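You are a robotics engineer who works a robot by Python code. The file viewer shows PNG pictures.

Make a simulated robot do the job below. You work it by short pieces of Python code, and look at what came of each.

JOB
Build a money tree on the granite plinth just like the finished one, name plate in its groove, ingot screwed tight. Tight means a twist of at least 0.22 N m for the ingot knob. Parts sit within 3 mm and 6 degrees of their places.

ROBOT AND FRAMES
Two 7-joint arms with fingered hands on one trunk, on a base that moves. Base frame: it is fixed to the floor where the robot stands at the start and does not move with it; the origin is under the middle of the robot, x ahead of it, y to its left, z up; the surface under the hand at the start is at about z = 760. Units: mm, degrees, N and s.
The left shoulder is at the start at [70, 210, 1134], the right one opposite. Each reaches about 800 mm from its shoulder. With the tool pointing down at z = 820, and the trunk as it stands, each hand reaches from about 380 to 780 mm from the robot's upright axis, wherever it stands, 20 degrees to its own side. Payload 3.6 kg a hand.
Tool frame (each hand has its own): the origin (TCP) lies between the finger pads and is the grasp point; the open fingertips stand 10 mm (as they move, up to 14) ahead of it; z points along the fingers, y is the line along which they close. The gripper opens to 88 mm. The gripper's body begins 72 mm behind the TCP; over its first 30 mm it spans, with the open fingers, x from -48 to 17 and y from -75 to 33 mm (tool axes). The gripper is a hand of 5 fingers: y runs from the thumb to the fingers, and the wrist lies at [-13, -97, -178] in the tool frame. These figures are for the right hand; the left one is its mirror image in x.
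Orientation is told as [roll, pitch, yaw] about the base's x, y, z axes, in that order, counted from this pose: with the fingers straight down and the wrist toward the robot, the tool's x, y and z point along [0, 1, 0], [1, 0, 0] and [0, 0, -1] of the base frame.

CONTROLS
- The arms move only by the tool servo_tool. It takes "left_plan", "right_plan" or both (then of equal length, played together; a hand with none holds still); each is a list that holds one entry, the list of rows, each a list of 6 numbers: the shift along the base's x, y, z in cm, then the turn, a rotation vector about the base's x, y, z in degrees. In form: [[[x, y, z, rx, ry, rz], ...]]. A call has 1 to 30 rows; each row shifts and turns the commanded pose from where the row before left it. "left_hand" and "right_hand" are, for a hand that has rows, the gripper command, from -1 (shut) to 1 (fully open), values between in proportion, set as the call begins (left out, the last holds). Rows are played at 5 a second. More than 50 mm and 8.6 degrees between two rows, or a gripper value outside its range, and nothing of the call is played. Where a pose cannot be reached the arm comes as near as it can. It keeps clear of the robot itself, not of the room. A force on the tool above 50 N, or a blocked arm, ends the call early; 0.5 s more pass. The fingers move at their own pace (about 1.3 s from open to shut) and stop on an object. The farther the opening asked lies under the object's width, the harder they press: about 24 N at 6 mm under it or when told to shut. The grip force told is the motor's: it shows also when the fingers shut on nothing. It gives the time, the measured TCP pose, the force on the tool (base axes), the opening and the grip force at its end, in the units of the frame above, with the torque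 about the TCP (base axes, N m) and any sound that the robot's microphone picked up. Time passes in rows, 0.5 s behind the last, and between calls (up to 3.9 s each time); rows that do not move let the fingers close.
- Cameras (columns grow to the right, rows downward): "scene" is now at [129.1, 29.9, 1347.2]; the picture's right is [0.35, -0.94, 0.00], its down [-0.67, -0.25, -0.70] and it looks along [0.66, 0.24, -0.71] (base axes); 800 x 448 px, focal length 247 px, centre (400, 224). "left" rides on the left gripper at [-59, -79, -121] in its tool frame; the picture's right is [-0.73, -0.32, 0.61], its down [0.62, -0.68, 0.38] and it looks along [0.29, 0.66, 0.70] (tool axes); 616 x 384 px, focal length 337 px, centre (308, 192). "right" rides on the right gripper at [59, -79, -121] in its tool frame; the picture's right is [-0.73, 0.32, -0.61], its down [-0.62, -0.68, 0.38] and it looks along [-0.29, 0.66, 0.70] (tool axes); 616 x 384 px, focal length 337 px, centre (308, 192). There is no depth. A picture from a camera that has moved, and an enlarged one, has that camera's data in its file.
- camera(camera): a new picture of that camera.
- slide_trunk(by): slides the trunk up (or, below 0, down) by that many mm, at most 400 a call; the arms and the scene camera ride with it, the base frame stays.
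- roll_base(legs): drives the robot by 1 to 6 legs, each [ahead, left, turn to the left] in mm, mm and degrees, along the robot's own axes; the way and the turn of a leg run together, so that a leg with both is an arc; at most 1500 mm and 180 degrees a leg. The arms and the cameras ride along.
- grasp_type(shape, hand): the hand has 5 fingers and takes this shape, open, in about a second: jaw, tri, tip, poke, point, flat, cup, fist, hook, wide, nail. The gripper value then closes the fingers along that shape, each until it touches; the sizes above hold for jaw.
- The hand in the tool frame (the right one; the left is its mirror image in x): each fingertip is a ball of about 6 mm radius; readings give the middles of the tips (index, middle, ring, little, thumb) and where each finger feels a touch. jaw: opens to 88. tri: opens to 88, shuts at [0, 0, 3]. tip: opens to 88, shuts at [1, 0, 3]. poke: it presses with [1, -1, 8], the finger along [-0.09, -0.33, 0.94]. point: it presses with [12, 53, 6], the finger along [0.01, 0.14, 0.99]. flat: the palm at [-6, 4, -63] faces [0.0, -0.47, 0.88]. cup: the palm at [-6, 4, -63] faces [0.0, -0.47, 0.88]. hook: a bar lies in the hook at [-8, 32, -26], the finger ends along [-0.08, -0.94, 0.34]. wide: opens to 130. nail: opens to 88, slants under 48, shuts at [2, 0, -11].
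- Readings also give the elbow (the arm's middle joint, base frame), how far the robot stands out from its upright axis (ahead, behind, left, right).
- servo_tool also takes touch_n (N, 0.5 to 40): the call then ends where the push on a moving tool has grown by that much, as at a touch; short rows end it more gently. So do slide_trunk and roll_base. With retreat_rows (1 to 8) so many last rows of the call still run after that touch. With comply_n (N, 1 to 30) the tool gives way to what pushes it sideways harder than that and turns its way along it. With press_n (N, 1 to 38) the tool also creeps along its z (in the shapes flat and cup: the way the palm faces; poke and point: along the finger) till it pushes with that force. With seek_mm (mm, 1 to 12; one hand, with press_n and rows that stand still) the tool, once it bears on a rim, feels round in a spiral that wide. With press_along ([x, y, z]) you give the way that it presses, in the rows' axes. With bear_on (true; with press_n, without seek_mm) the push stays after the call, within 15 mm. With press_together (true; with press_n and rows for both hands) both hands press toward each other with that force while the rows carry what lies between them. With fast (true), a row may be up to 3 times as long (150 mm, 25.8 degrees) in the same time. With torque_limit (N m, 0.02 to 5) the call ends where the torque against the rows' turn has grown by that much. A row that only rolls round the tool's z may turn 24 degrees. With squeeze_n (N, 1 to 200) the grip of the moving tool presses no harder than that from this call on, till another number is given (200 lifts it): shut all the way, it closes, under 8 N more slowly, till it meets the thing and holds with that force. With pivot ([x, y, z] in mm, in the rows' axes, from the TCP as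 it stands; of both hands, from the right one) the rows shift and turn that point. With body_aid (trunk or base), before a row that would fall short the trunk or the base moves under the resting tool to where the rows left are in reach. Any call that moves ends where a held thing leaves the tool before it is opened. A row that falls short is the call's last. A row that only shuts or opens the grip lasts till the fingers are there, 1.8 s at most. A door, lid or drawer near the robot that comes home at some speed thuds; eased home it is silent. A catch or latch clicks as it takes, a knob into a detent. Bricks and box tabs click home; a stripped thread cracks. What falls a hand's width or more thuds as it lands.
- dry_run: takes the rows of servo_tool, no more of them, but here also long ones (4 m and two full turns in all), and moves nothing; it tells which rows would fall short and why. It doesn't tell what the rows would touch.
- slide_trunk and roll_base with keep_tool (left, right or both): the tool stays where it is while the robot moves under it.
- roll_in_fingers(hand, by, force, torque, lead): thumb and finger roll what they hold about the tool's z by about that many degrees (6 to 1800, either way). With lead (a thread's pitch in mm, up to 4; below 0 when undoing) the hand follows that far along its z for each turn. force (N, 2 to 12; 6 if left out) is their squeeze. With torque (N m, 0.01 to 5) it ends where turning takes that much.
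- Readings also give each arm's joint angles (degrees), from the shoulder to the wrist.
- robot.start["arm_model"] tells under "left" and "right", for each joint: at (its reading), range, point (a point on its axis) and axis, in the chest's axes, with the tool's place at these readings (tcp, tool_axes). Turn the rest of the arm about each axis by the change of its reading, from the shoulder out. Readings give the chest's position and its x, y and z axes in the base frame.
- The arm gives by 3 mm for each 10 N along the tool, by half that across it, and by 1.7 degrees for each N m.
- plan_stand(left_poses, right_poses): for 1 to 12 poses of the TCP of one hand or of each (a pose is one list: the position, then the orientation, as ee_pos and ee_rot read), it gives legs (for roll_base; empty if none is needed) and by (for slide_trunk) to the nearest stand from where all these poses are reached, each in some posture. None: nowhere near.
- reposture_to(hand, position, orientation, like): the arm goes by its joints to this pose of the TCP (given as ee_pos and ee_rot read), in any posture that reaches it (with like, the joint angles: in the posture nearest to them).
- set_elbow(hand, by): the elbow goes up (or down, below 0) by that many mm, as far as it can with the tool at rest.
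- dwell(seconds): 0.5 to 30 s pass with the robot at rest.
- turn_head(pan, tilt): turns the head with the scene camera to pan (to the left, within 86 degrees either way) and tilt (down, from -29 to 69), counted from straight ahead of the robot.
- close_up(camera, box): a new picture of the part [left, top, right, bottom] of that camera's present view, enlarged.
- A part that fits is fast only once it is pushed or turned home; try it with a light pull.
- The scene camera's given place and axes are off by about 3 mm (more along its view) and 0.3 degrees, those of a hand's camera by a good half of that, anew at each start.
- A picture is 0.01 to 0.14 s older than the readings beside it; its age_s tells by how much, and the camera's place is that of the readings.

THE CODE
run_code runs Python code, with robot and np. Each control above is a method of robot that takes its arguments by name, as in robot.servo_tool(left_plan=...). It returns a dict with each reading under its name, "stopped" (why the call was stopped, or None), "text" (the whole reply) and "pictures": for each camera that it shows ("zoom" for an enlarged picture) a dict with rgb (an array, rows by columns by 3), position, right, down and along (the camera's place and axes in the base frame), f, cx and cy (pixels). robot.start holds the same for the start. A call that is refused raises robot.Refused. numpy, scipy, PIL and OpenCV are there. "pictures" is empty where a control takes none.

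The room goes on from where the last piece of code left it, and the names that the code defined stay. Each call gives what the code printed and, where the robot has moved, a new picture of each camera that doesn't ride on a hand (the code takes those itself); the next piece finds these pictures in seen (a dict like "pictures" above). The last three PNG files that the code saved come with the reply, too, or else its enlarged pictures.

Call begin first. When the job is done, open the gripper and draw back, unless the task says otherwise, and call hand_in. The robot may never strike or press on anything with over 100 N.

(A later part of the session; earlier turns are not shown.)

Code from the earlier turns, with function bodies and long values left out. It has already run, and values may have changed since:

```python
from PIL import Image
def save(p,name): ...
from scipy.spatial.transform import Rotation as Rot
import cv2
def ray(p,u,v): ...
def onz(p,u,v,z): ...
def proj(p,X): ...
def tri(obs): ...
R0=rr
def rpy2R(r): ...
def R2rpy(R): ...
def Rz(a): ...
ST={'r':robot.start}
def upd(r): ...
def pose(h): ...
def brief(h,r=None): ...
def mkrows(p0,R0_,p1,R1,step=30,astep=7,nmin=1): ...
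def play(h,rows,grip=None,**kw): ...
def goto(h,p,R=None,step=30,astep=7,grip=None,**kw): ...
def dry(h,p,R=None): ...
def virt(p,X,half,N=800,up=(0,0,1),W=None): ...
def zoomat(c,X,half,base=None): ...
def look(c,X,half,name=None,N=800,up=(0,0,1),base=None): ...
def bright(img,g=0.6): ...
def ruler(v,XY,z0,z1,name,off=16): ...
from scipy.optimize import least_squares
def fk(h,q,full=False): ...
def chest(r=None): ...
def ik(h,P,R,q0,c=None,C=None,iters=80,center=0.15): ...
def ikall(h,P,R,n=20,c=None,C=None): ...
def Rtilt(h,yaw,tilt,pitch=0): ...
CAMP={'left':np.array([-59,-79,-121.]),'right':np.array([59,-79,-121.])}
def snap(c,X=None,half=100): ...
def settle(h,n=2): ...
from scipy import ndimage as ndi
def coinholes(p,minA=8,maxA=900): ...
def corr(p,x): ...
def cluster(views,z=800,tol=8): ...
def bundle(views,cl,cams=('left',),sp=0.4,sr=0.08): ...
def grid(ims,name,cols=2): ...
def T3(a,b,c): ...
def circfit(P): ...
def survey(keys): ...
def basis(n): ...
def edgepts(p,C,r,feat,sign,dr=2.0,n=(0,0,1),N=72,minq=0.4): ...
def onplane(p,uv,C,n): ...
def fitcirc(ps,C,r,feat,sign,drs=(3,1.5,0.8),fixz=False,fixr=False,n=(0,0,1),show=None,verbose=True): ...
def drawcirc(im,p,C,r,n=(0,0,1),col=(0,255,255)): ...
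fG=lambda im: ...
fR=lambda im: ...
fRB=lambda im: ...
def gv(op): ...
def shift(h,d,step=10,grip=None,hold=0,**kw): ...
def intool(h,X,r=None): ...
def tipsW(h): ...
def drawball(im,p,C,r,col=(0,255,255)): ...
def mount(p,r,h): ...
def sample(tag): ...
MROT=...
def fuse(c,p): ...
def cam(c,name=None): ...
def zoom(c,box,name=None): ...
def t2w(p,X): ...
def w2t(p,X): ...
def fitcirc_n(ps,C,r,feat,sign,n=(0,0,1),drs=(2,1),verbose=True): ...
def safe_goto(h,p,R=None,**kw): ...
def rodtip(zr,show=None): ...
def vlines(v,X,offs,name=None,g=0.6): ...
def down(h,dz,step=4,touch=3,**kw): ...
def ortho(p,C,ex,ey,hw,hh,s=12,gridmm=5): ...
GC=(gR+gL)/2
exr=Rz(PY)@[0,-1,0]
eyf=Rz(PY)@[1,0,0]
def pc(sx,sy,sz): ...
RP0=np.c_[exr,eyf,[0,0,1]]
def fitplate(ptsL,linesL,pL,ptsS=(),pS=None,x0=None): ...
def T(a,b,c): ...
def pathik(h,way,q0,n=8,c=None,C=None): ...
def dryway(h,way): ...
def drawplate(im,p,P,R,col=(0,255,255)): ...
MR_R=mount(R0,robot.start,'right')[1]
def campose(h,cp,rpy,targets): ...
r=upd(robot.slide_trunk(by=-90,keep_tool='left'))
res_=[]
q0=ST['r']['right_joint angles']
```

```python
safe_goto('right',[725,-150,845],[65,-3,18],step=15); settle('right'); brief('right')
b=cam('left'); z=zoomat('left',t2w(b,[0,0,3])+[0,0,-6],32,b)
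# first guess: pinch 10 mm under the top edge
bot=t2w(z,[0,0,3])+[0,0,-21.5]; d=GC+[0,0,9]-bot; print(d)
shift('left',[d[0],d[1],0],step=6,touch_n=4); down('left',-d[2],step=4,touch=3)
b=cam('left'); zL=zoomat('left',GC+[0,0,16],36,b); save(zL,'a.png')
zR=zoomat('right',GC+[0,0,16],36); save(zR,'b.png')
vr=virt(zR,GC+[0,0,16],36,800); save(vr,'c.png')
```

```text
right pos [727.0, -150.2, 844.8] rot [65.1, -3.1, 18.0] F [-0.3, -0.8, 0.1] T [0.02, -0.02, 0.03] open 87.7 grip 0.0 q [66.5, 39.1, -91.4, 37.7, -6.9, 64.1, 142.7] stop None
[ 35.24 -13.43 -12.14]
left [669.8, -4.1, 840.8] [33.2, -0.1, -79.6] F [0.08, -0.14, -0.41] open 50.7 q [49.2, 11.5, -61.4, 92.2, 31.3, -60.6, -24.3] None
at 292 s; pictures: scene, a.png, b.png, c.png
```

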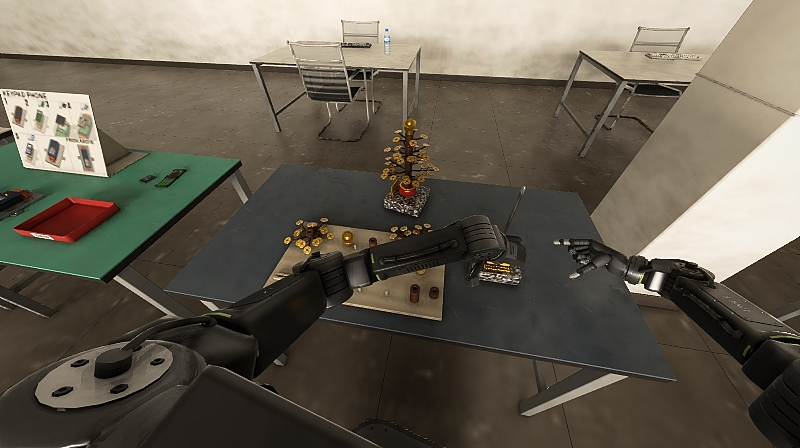

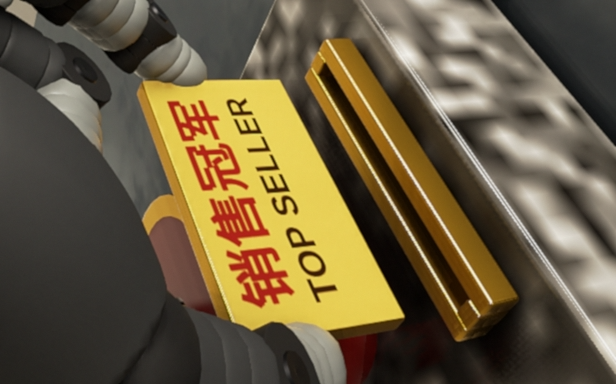

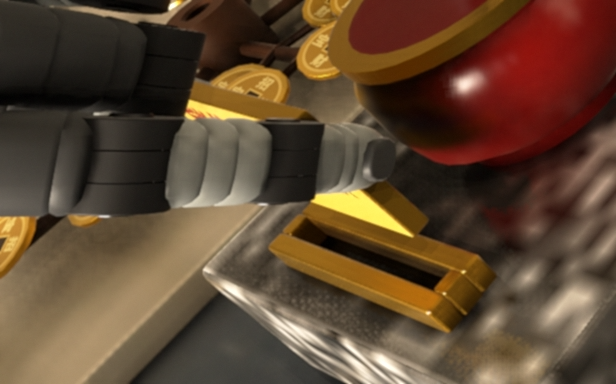

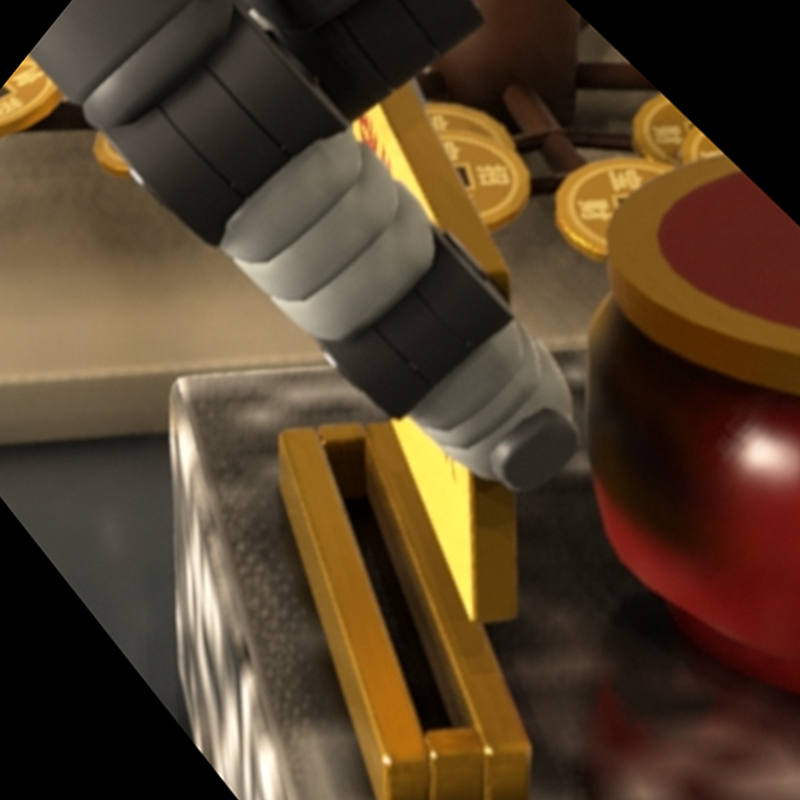

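```python
GCt=np.array([GC[0],GC[1],808.0]); HW,HT=32.0,6.35
def gc(sx,sy,sz=0): return GCt+RP0@np.array([sx*HW,sy*HT,-8*sz])
HH=31.5
def seg_edges(p,A,B,t0=0.1,t1=0.9,N=25,w=5):
    ts=np.linspace(t0,t1,N); uv=proj(p,A+np.outer(ts,B-A)); t=uv[-1]-uv[0]; t/=np.linalg.norm(t); nn=np.array([-t[1],t[0]])
    ss=np.linspace(-w,w,8*w+1); Q=uv[:,None]+ss[None,:,None]*nn
    im=cv2.GaussianBlur(p['rgb'].astype(np.float32),(0,0),0.7)
    pr=np.stack([ndi.map_coordinates(im[...,c],[Q[...,1]-.5,Q[...,0]-.5],order=1) for c in range(3)],-1)
    g=np.linalg.norm(ndi.gaussian_filter1d(pr,2,axis=1,order=1),axis=2); k=g.argmax(1)
    return Q[np.arange(N),k]
def shiftcam(p,x):
    q=dict(p); q['position']=p['position']+x; return q
def linedist(p,A,B,uv):
    a,b_=proj(p,np.array([A,B])); t=(b_-a)/np.linalg.norm(b_-a); d=np.atleast_2d(uv)-a; return t[0]*d[:,1]-t[1]*d[:,0]
def fit2(views,x0):
    # views: list of (pic, plate corners, holder corners, px per mm)
    def unpack(x): return x[:3],Rot.from_rotvec(x[3:6],degrees=True).as_matrix()@RP0,[shiftcam(v[0],x[6+3*i:9+3*i]) for i,v in enumerate(views)]
    def res(x):
        P,R,ps=unpack(x); e=[]
        for p,(p0,pl,hl,s) in zip(ps,views):
            for k,uv in pl: e+=list((proj(p,P+R@pc(*k))-uv)/s/0.3)
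            for k,uv in hl: e+=list((proj(p,gc(*k))-uv)/s/0.3)
        return np.r_[e,x[6:]/np.repeat([1.0,3.0][:len(views)],3)]
    o=least_squares(res,np.r_[x0,np.zeros(3+3*len(views))]); P,R,ps=unpack(o.x)
    print('bottom centre rel. groove (right,back,up)',RP0.T@(P+R@[0,0,-HH]-GCt),'rot',RP0.T@o.x[3:6],'cams',o.x[6:],'rms',np.sqrt((o.fun**2).mean()).round(2))
    return P,R,ps
def drawholder(im,p):
    for a,b_ in [((-1,-1),(1,-1)),((1,-1),(1,1)),((1,1),(-1,1)),((-1,1),(-1,-1))]:
        uv=proj(p,np.array([gc(*a),gc(*b_)]))-.5; cv2.polylines(im,[np.round(uv*16).astype(np.int32)],False,(0,255,0),1,cv2.LINE_AA,4)
vL=(zL,[((1,-1,0),(142,81)),((1,1,0),(136,91)),((1,-1,1),(280,80)),((-1,-1,1),(405,318)),((-1,1,1),(396,329))],[((1,-1),(327,39)),((-1,-1),(490,305)),((-1,1),(455,340)),((1,1),(304,77)),((-1,-1,1),(519,298)),((1,-1,1),(349,40))],5.3)
vR=(vr,[((1,-1,1),(470,621)),((1,1,1),(518,619)),((-1,1,0),(413,86))],[((-1,-1),(278,430)),((1,-1),(383,762)),((1,1),(530,749))],11.)
P_,R_,ps=fit2([vL,vR],GCt+[0,0,40])
ims=[]
for p,k in zip(ps,(2,1)):
    q=dict(p); q.update(f=p['f']*k,cx=p['cx']*k,cy=p['cy']*k); im=cv2.resize(p['rgb'],None,fx=k,fy=k,interpolation=cv2.INTER_CUBIC); drawplate(im,q,P_,R_); drawholder(im,q); ims.append(im)
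Image.fromarray(ims[0]).save('a.png'); Image.fromarray(ims[1]).save('b.png')
```

```text
bottom centre rel. groove (right,back,up) [1.42 5.66 8.91] rot [ 5.13 -3.88 -4.33] cams [ 1.15  1.4   1.38  0.69 -3.21  3.92] rms 1.44
at 292 s; pictures: a.png, b.png
```

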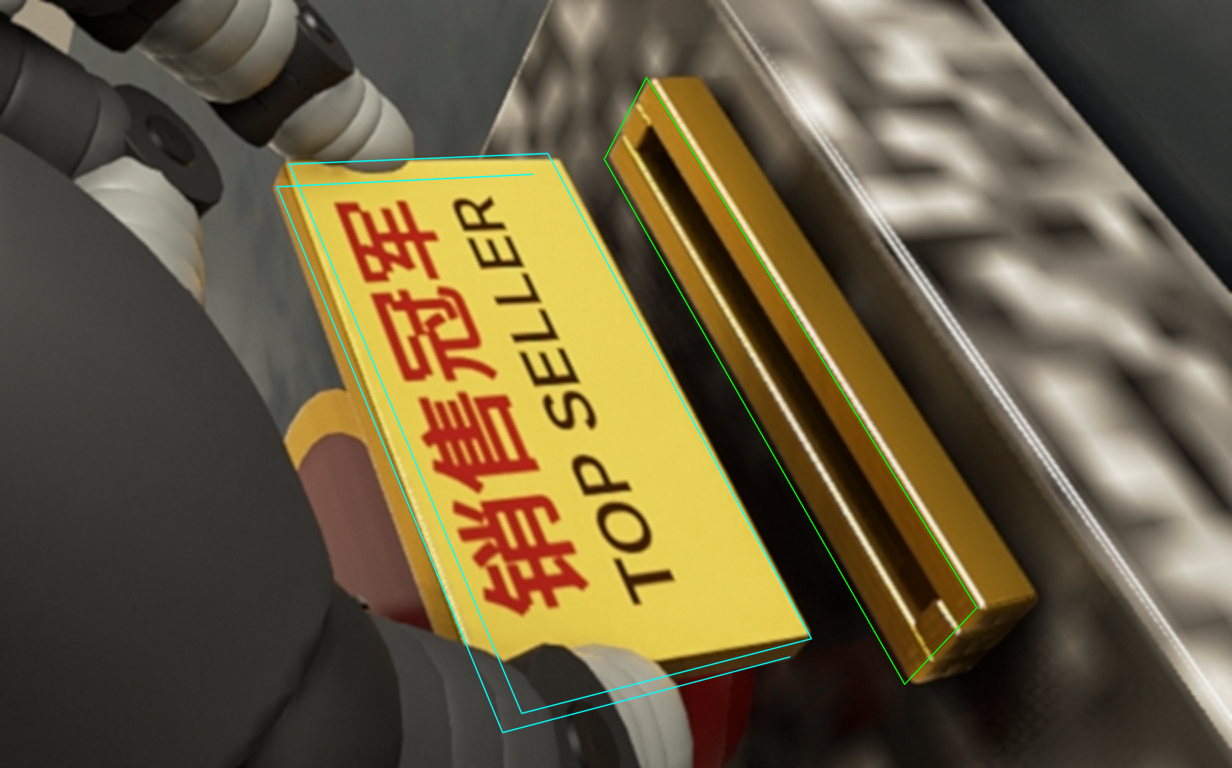

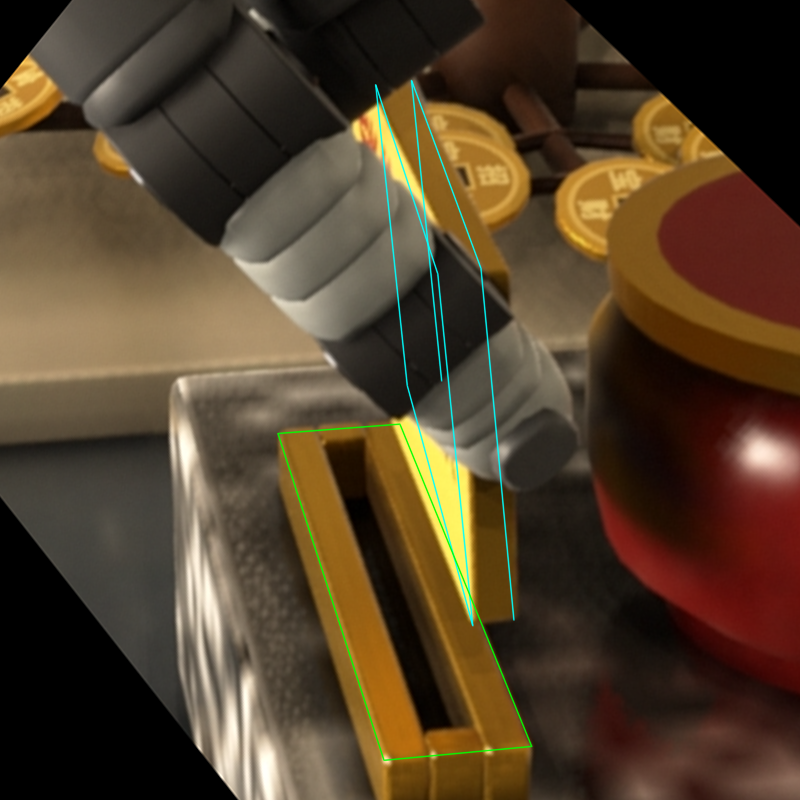

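```python
def fit2(views,x0,freeH=False):
    def unpack(x): return x[:3],Rot.from_rotvec(x[3:6],degrees=True).as_matrix()@RP0,[shiftcam(v[0],x[7+3*i:10+3*i]) for i,v in enumerate(views)]
    def res(x):
        global HH
        if freeH: HH=x[6]
        P,R,ps=unpack(x); e=[]
        for p,(p0,pl,hl,s,ln) in zip(ps,views):
            for k,uv in pl: e+=list((proj(p,P+R@pc(*k))-uv)/s/0.3)
            for k,uv in hl: e+=list((proj(p,gc(*k))-uv)/s/0.3)
            for k1,k2,uv in ln: e+=list(linedist(p,P+R@pc(*k1),P+R@pc(*k2),np.array(uv,float))/s/0.2)
        return np.r_[e,(x[6]-31.8)/1,x[7:]/np.repeat([1.5,4.0][:len(views)],3)]
    o=least_squares(res,np.r_[x0,0,0,0,31.8,np.zeros(3*len(views))]); res(o.x); P,R,ps=unpack(o.x)
    rel=RP0.T@(P+R@[0,0,-HH]-GCt); rot=RP0.T@o.x[3:6]
    print('bottom centre rel. groove (right,back,up)',rel,'rot',rot,'H',HH,'cams',o.x[7:],'rms',np.sqrt((o.fun**2).mean()).round(2))
    return P,R,ps,rel,rot
def showfit(P_,R_,ps,ks=(2,1)):
    for p,k,nm in zip(ps,ks,('a.png','b.png')):
        q=dict(p); q.update(f=p['f']*k,cx=p['cx']*k,cy=p['cy']*k); im=cv2.resize(p['rgb'],None,fx=k,fy=k,interpolation=cv2.INTER_CUBIC); drawplate(im,q,P_,R_); drawholder(im,q); Image.fromarray(im).save(nm)
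vL=(zL,[((1,-1,0),(143,80)),((1,1,0),(136,91)),((1,-1,1),(280,80)),((-1,-1,1),(405.5,318)),((-1,1,1),(396,329))],[((1,-1),(327,39)),((-1,-1),(490,305)),((-1,1),(455,342)),((1,1),(304,78)),((-1,-1,1),(519,298)),((1,-1,1),(349,40))],5.3,
    [((1,1,0),(-1,1,0),[(172.5,194),(216,317)]),((1,-1,0),(-1,-1,0),[(232,321)]),((-1,-1,0),(-1,-1,1),[(329,330.5)])])
vR=(vr,[((1,-1,1),(470,621)),((1,1,1),(518,619)),((-1,1,0),(413,86)),((1,1,0),(510,278))],[((-1,-1),(278,430)),((1,-1),(383,762)),((1,1),(530,749))],11.,
    [((1,-1,1),(-1,-1,1),[(393,421)]),((1,-1,0),(-1,-1,0),[(382,106),(434,222)])])
P_,R_,ps,rel,rot=fit2([vL,vR],GCt+[0,0,40],True); showfit(P_,R_,ps)
```

```text
bottom centre rel. groove (right,back,up) [0.79 4.16 9.81] rot [ 1.4  -0.61 -1.51] H 31.746900362026835 cams [ 1.4   1.28  1.19  0.6  -9.08  7.26] rms 1.71
at 292 s; pictures: a.png, b.png
```

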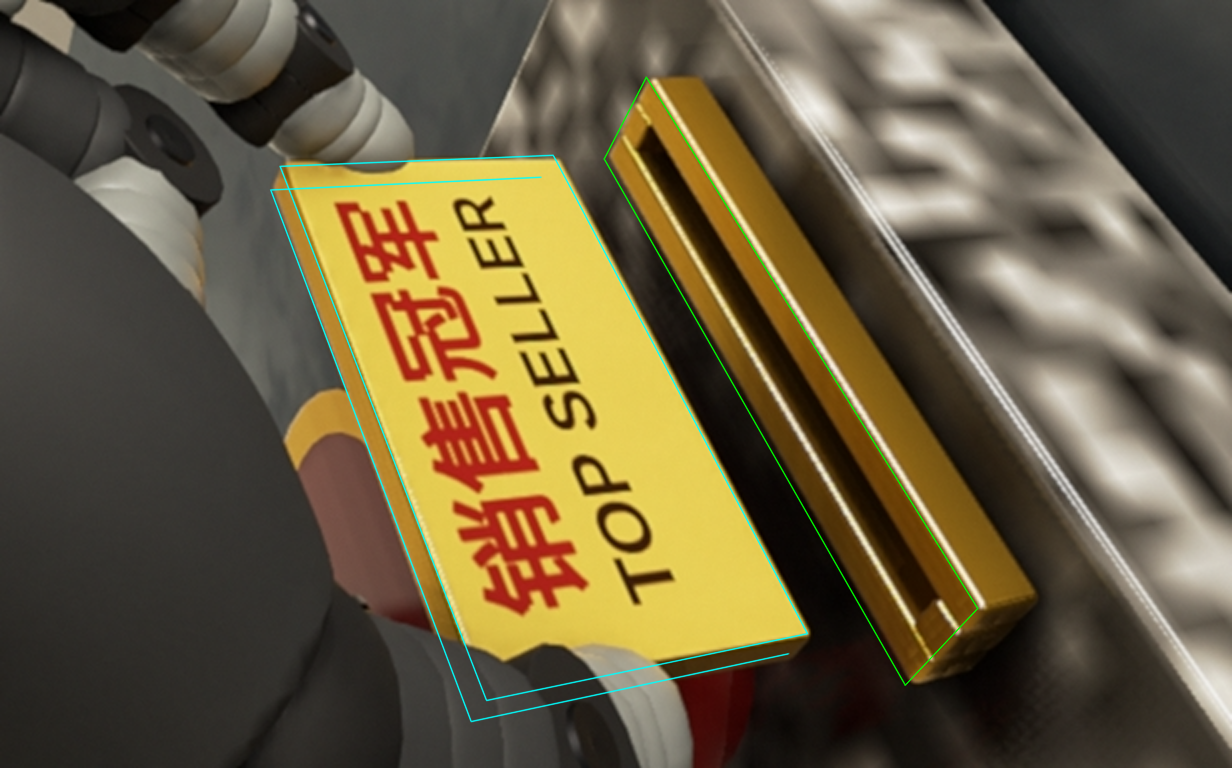

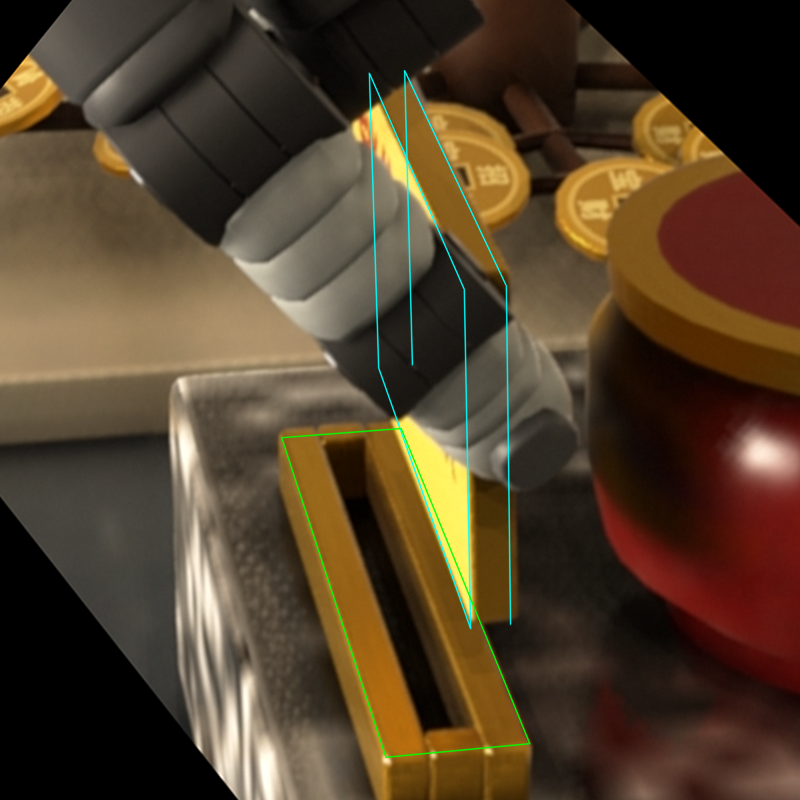

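```python
botw=P_+R_@[0,0,-HH]; piv=botw-(zL['tp']+ps[0]['position']-zL['position'])
dw=RP0@np.array([-0.8,-4.2,0]); rv=RP0@np.array([-1.0,0.5,1.5])
play('left',[list(map(float,np.r_[dw/20,rv/2]))]*2,pivot=list(map(float,piv)))
down('left',7.3,step=2,touch=3)
def platelook():
    global zL,zR,vr,vl
    zL=zoomat('left',GC+[0,0,10],34); save(zL,'a.png')
    zR=zoomat('right',GC+[0,0,5],22); vr=virt(zR,GC+[0,0,3],22,900); Image.fromarray(bright(vr['rgb'],0.7)).save('b.png')
    vs=look('scene',GC+[0,0,6],40,N=900); Image.fromarray(bright(vs['rgb'][200:700],0.7)).save('c.png')
platelook()
```

```text
left [664.8, -4.1, 833.3] [32.3, 0.8, -78.2] F [-0.07, 0.16, -0.65] open 50.6 q [48.5, 10.8, -61.8, 92.1, 29.7, -62.0, -22.5] None
at 295 s; pictures: scene, a.png, b.png, c.png
```

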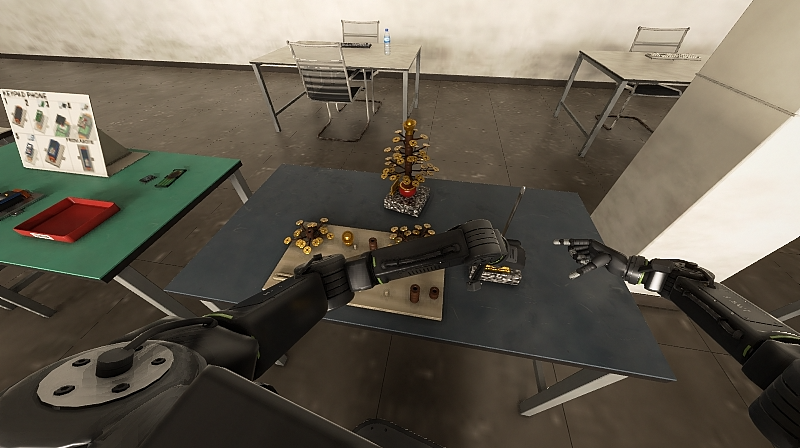

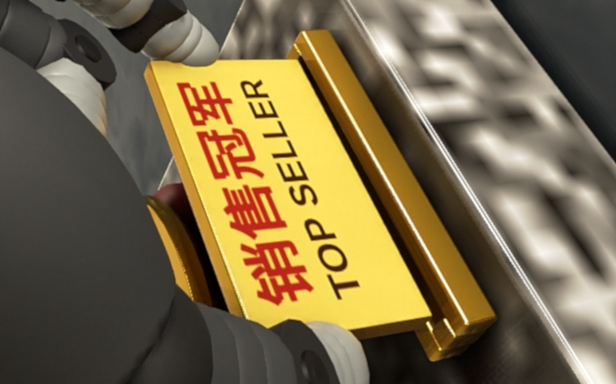

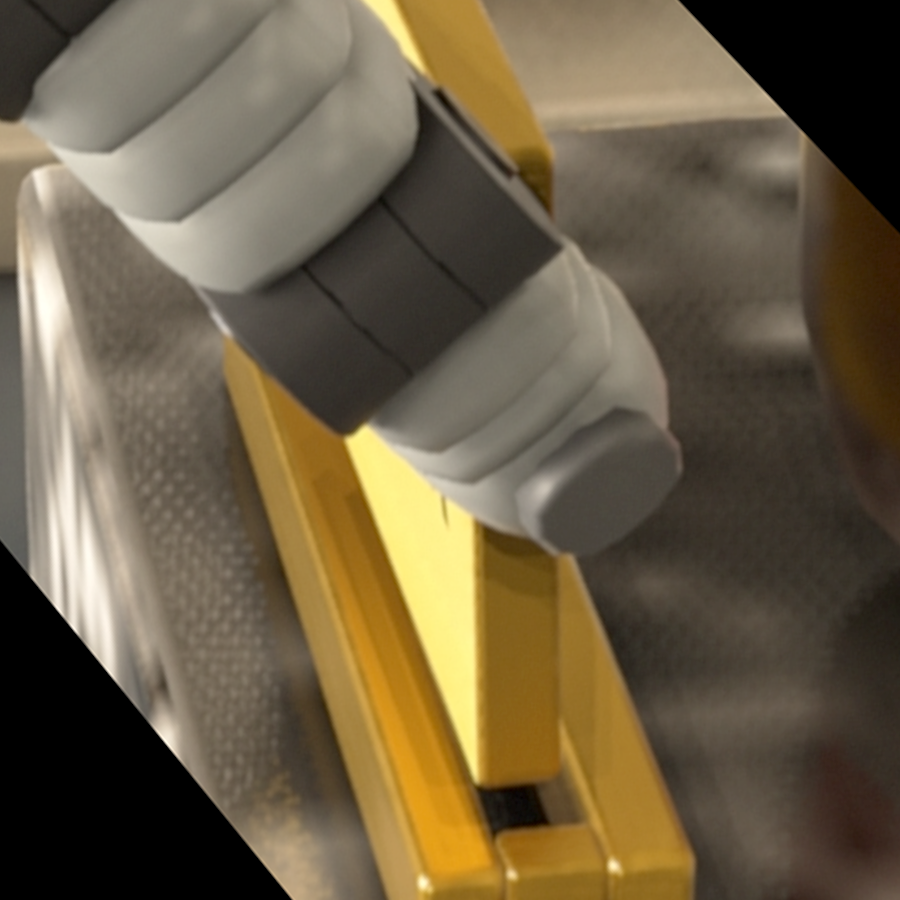

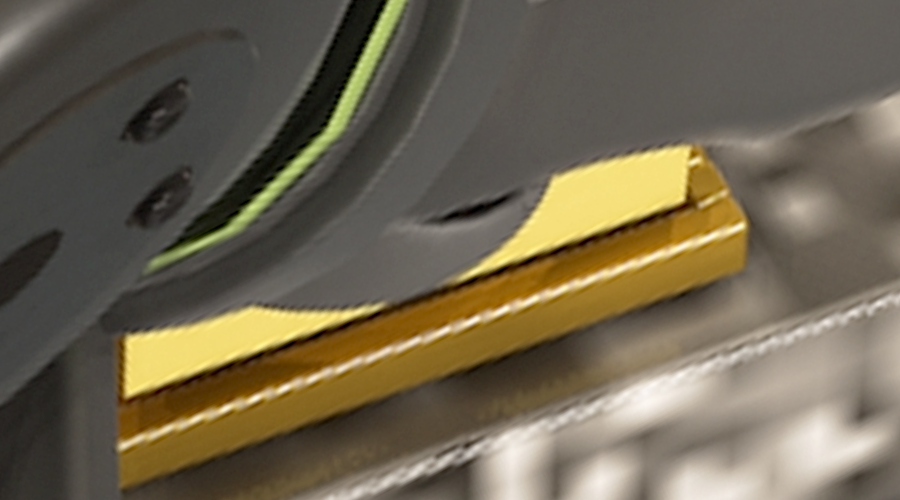

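```python
def ends():
    global eL,eR
    b=cam('left')
    eL=look('left',GCt-28*exr,9,N=600,base=b); eR=look('left',GCt+28*exr,9,N=600,base=b)
    eR2=look('right',GCt+28*exr,9,N=600); eS=look('scene',GCt+28*exr,12,N=600)
    grid([bright(x['rgb'],0.7) for x in (eL,eR,eR2,eS)],'a.png'); return eL,eR,eR2,eS
E=ends()
for e in E[:3]:
    c0=GCt-28*exr if e is E[0] else GCt+28*exr
    print([ (proj(e,c0+v)-proj(e,c0)).round(1).tolist() for v in (exr,eyf,np.array([0,0,1.]))])
```

```text
[[31.2, -7.0], [-11.5, -18.9], [0.0, -26.6]]
[[25.4, -11.3], [-21.4, -13.4], [0.0, -28.4]]
[[6.5, 16.9], [32.7, -3.4], [0.0, -28.6]]
at 295 s; pictures: a.png
```

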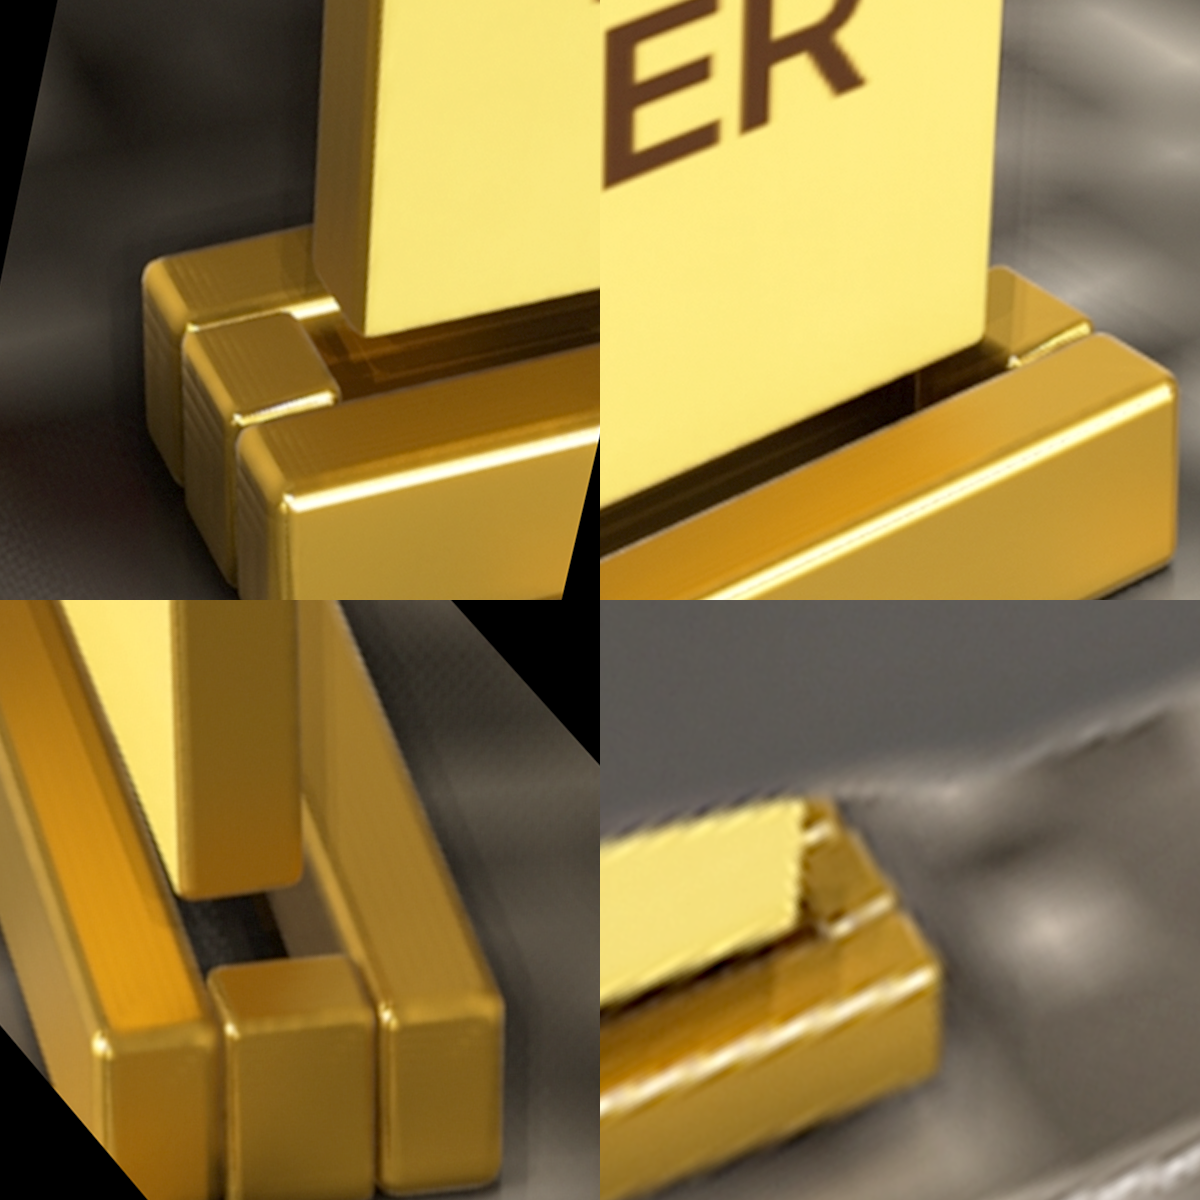

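```python
b=cam('left'); piv=GCt+[0,0,1.6]-b['tp']
dw=RP0@np.array([0.3,0.4,0]); rv=np.array([0,0,1.0])
play('left',[list(map(float,np.r_[dw/20,rv/2]))]*2+[[0.]*6]*2,pivot=list(map(float,piv))); brief('left')
E=ends()
```

```text
left pos [665.9, -4.3, 835.3] rot [32.3, 0.6, -77.0] F [-0.5, -0.7, 0.6] T [-0.03, 0.0, 0.04] open 50.6 grip 9.1 q [48.3, 10.6, -61.6, 92.2, 28.7, -62.4, -21.4] stop None
at 296 s; pictures: scene, a.png
```

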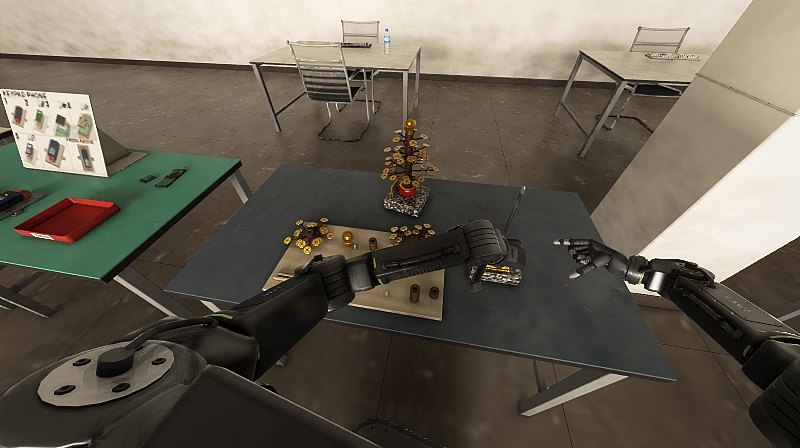

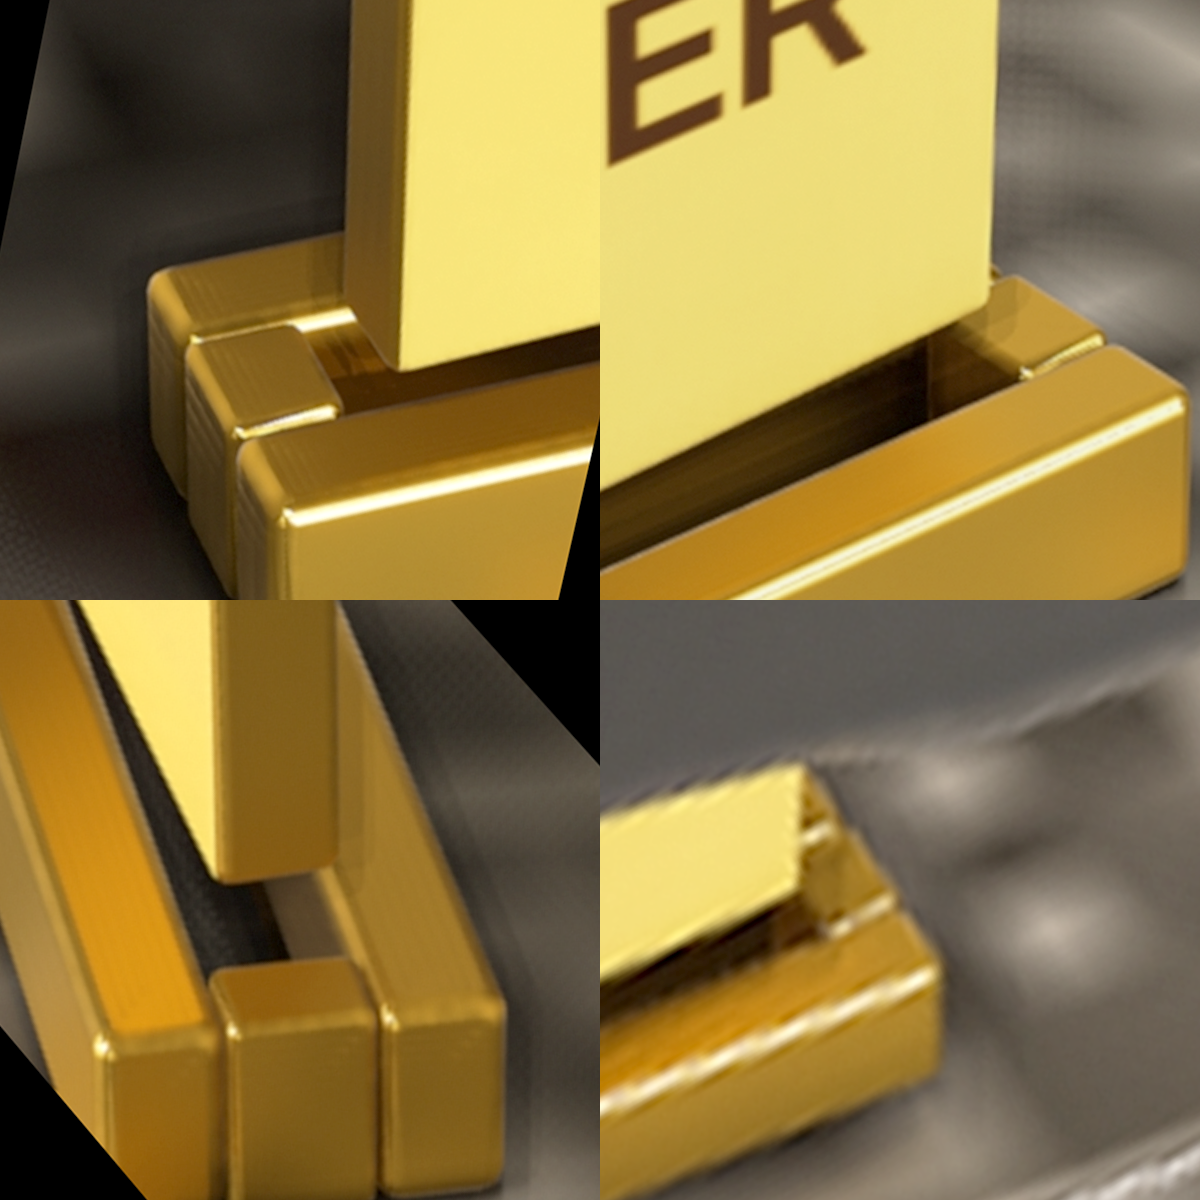

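```python
print(ST['r']['left_fingertips'])
b=cam('left'); piv=GCt+[0,0,2]-b['tp']
dw=RP0@np.array([-0.15,0.5,-1.0]); rv=np.array([0,0,-1.1])
r=play('left',[list(map(float,np.r_[dw/20,rv/2]))]*2+[[0.]*6]*2,pivot=list(map(float,piv))); brief('left'); print(r['left_fingertips'],r['left_mean force'])
E=ends()
```

```text
[[0.0, 32.1, 4.3], [6.1, -2.2, -49.1], [21.2, -3.8, -54.6], [31.0, -4.4, -59.6], [-1.4, -31.6, 3.0]]
left pos [666.4, -3.4, 833.1] rot [32.2, 0.8, -78.3] F [0.9, 0.0, -0.4] T [-0.03, 0.04, 0.03] open 50.8 grip 9.0 q [48.5, 10.9, -61.7, 91.9, 30.0, -61.6, -22.8] stop None
[[0.0, 32.1, 4.3], [6.1, -2.2, -49.1], [21.2, -3.8, -54.6], [31.0, -4.4, -59.6], [-0.2, -32.4, 2.2]] [0.11, -0.27, -0.01]
at 297 s; pictures: scene, a.png
```

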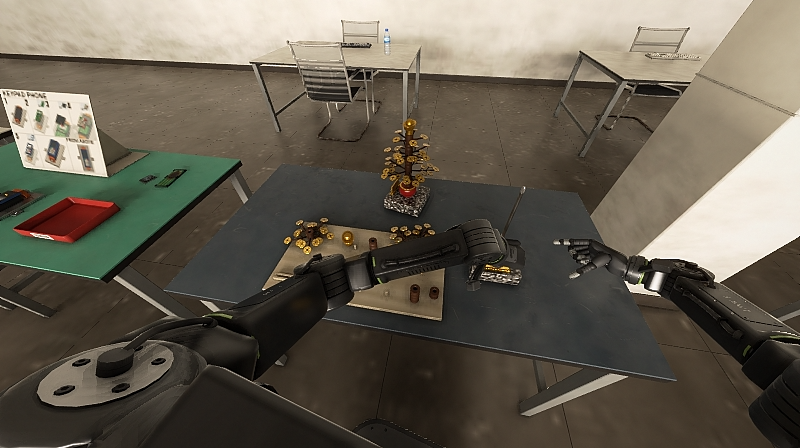

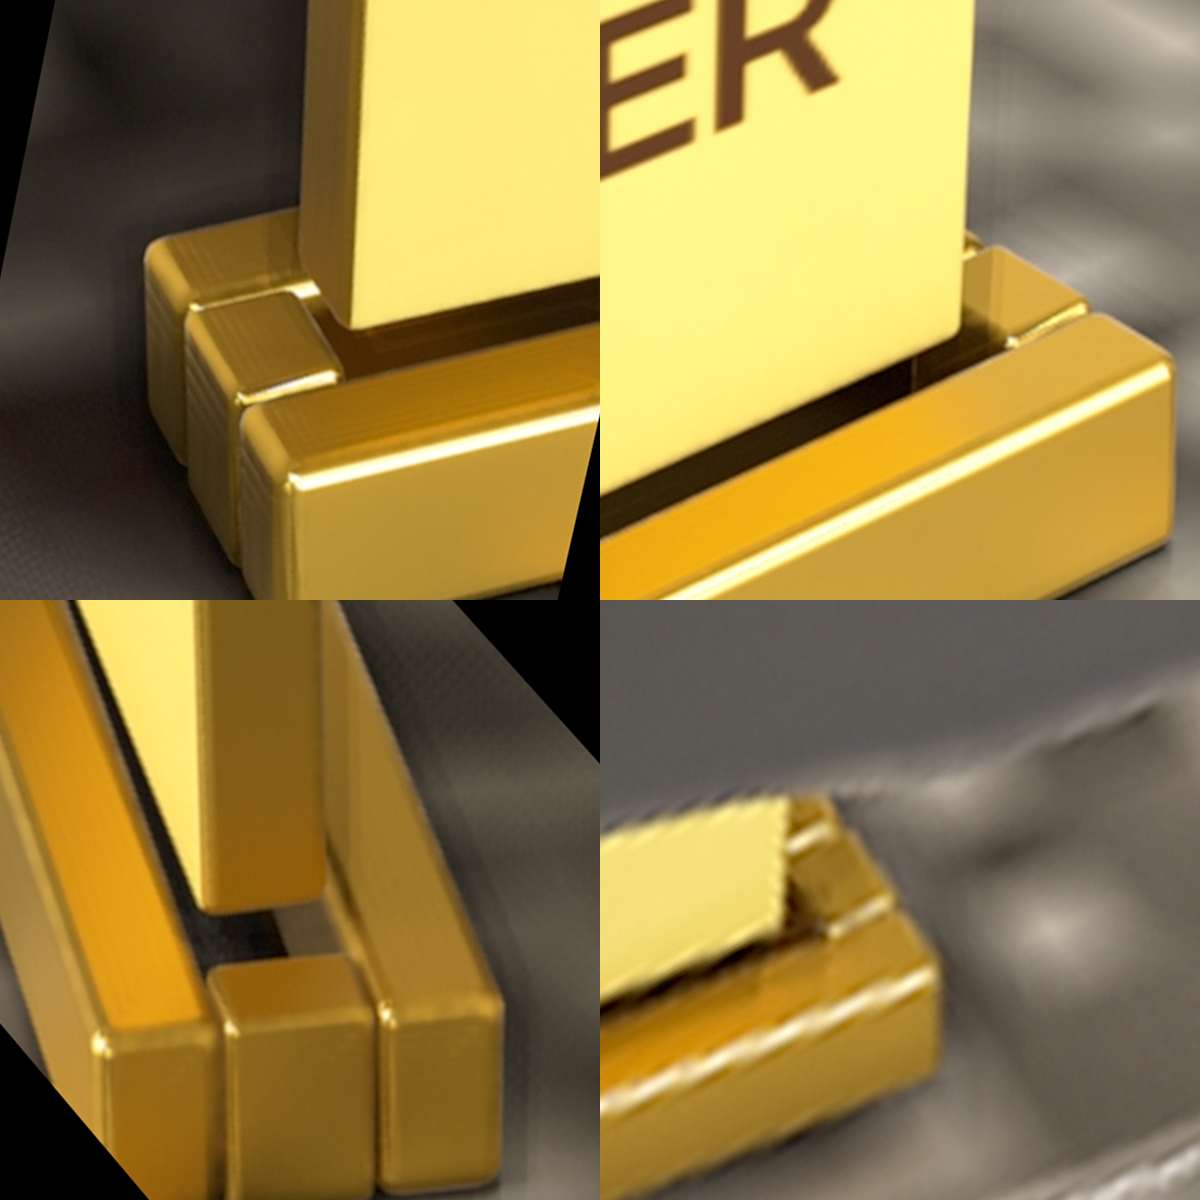

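```python
shift('left',RP0@np.array([0.5,-0.1,0]),hold=1)
st=down('left',3.2,step=0.8,touch=2.5); print(ST['r']['left_fingertips'])
E=ends()
```

```text
STOPPED: stopped in row 4 (left hand): the force on the tool changed by as much as was asked; the commanded pose now lies on the row's line, as far along as the tool got
left [665.8, -3.7, 830.7] [32.1, 0.7, -78.5] F [0.3, -0.4, -0.8] open 51.0 q [48.3, 10.8, -61.9, 91.5, 30.0, -61.2, -22.9] stopped in row 4 (left hand): the force on the tool changed by as much as was asked; the commanded pose now lies on the row's line, as far along as the tool got
[[0.0, 32.1, 4.3], [6.1, -2.2, -49.1], [21.2, -3.8, -54.6], [31.0, -4.4, -59.6], [-0.2, -32.4, 2.2]]
at 299 s; pictures: scene, a.png
```

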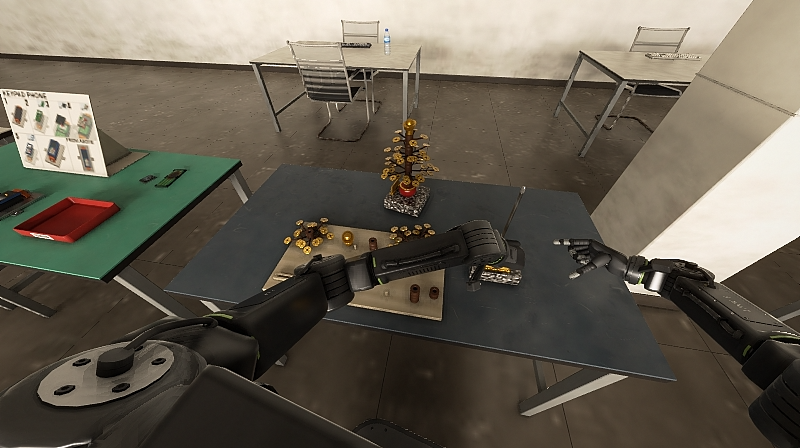

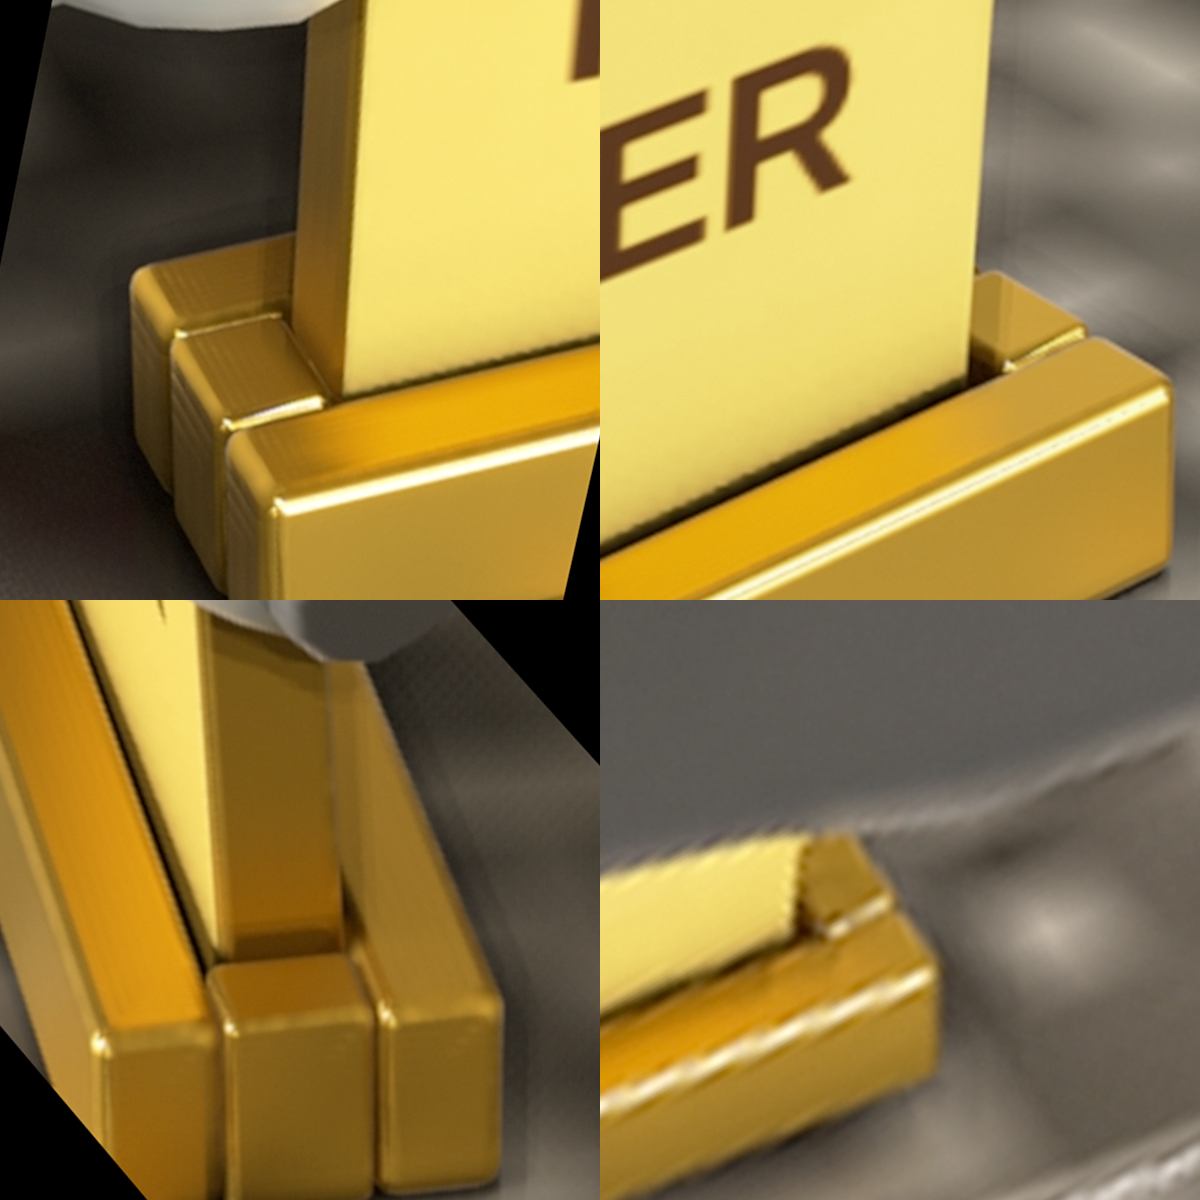

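```python
shift('left',RP0@np.array([0.2,0.4,0]),hold=1)
st=down('left',8,step=0.8,touch=3.5)
r=upd(robot.dwell(seconds=1)); print(r['left_ee_pos'],r['left_mean force'],r['left_fingertips'],r.get('left_touch'))
platelook()
```

```text
STOPPED: stopped in row 10 (left hand): the force on the tool changed by as much as was asked; the commanded pose now lies on the row's line, as far along as the tool got
left [666.7, -4.3, 824.4] [32.2, 0.6, -78.5] F [-0.1, 0.3, 2.0] open 50.6 q [47.8, 10.8, -62.1, 90.9, 29.6, -60.3, -23.1] stopped in row 10 (left hand): the force on the tool changed by as much as was asked; the commanded pose now lies on the row's line, as far along as the tool got
[666.7, -4.3, 824.4] [0.12, 0.85, 1.52] [[0.1, 31.4, 3.5], [6.1, -2.2, -49.1], [21.2, -3.8, -54.6], [31.0, -4.4, -59.6], [-0.2, -32.4, 2.2]] [[-0.4, 28.3, 4.8], None, None, None, [-0.1, -28.5, 2.1]]
at 304 s; pictures: scene, a.png, b.png, c.png
```

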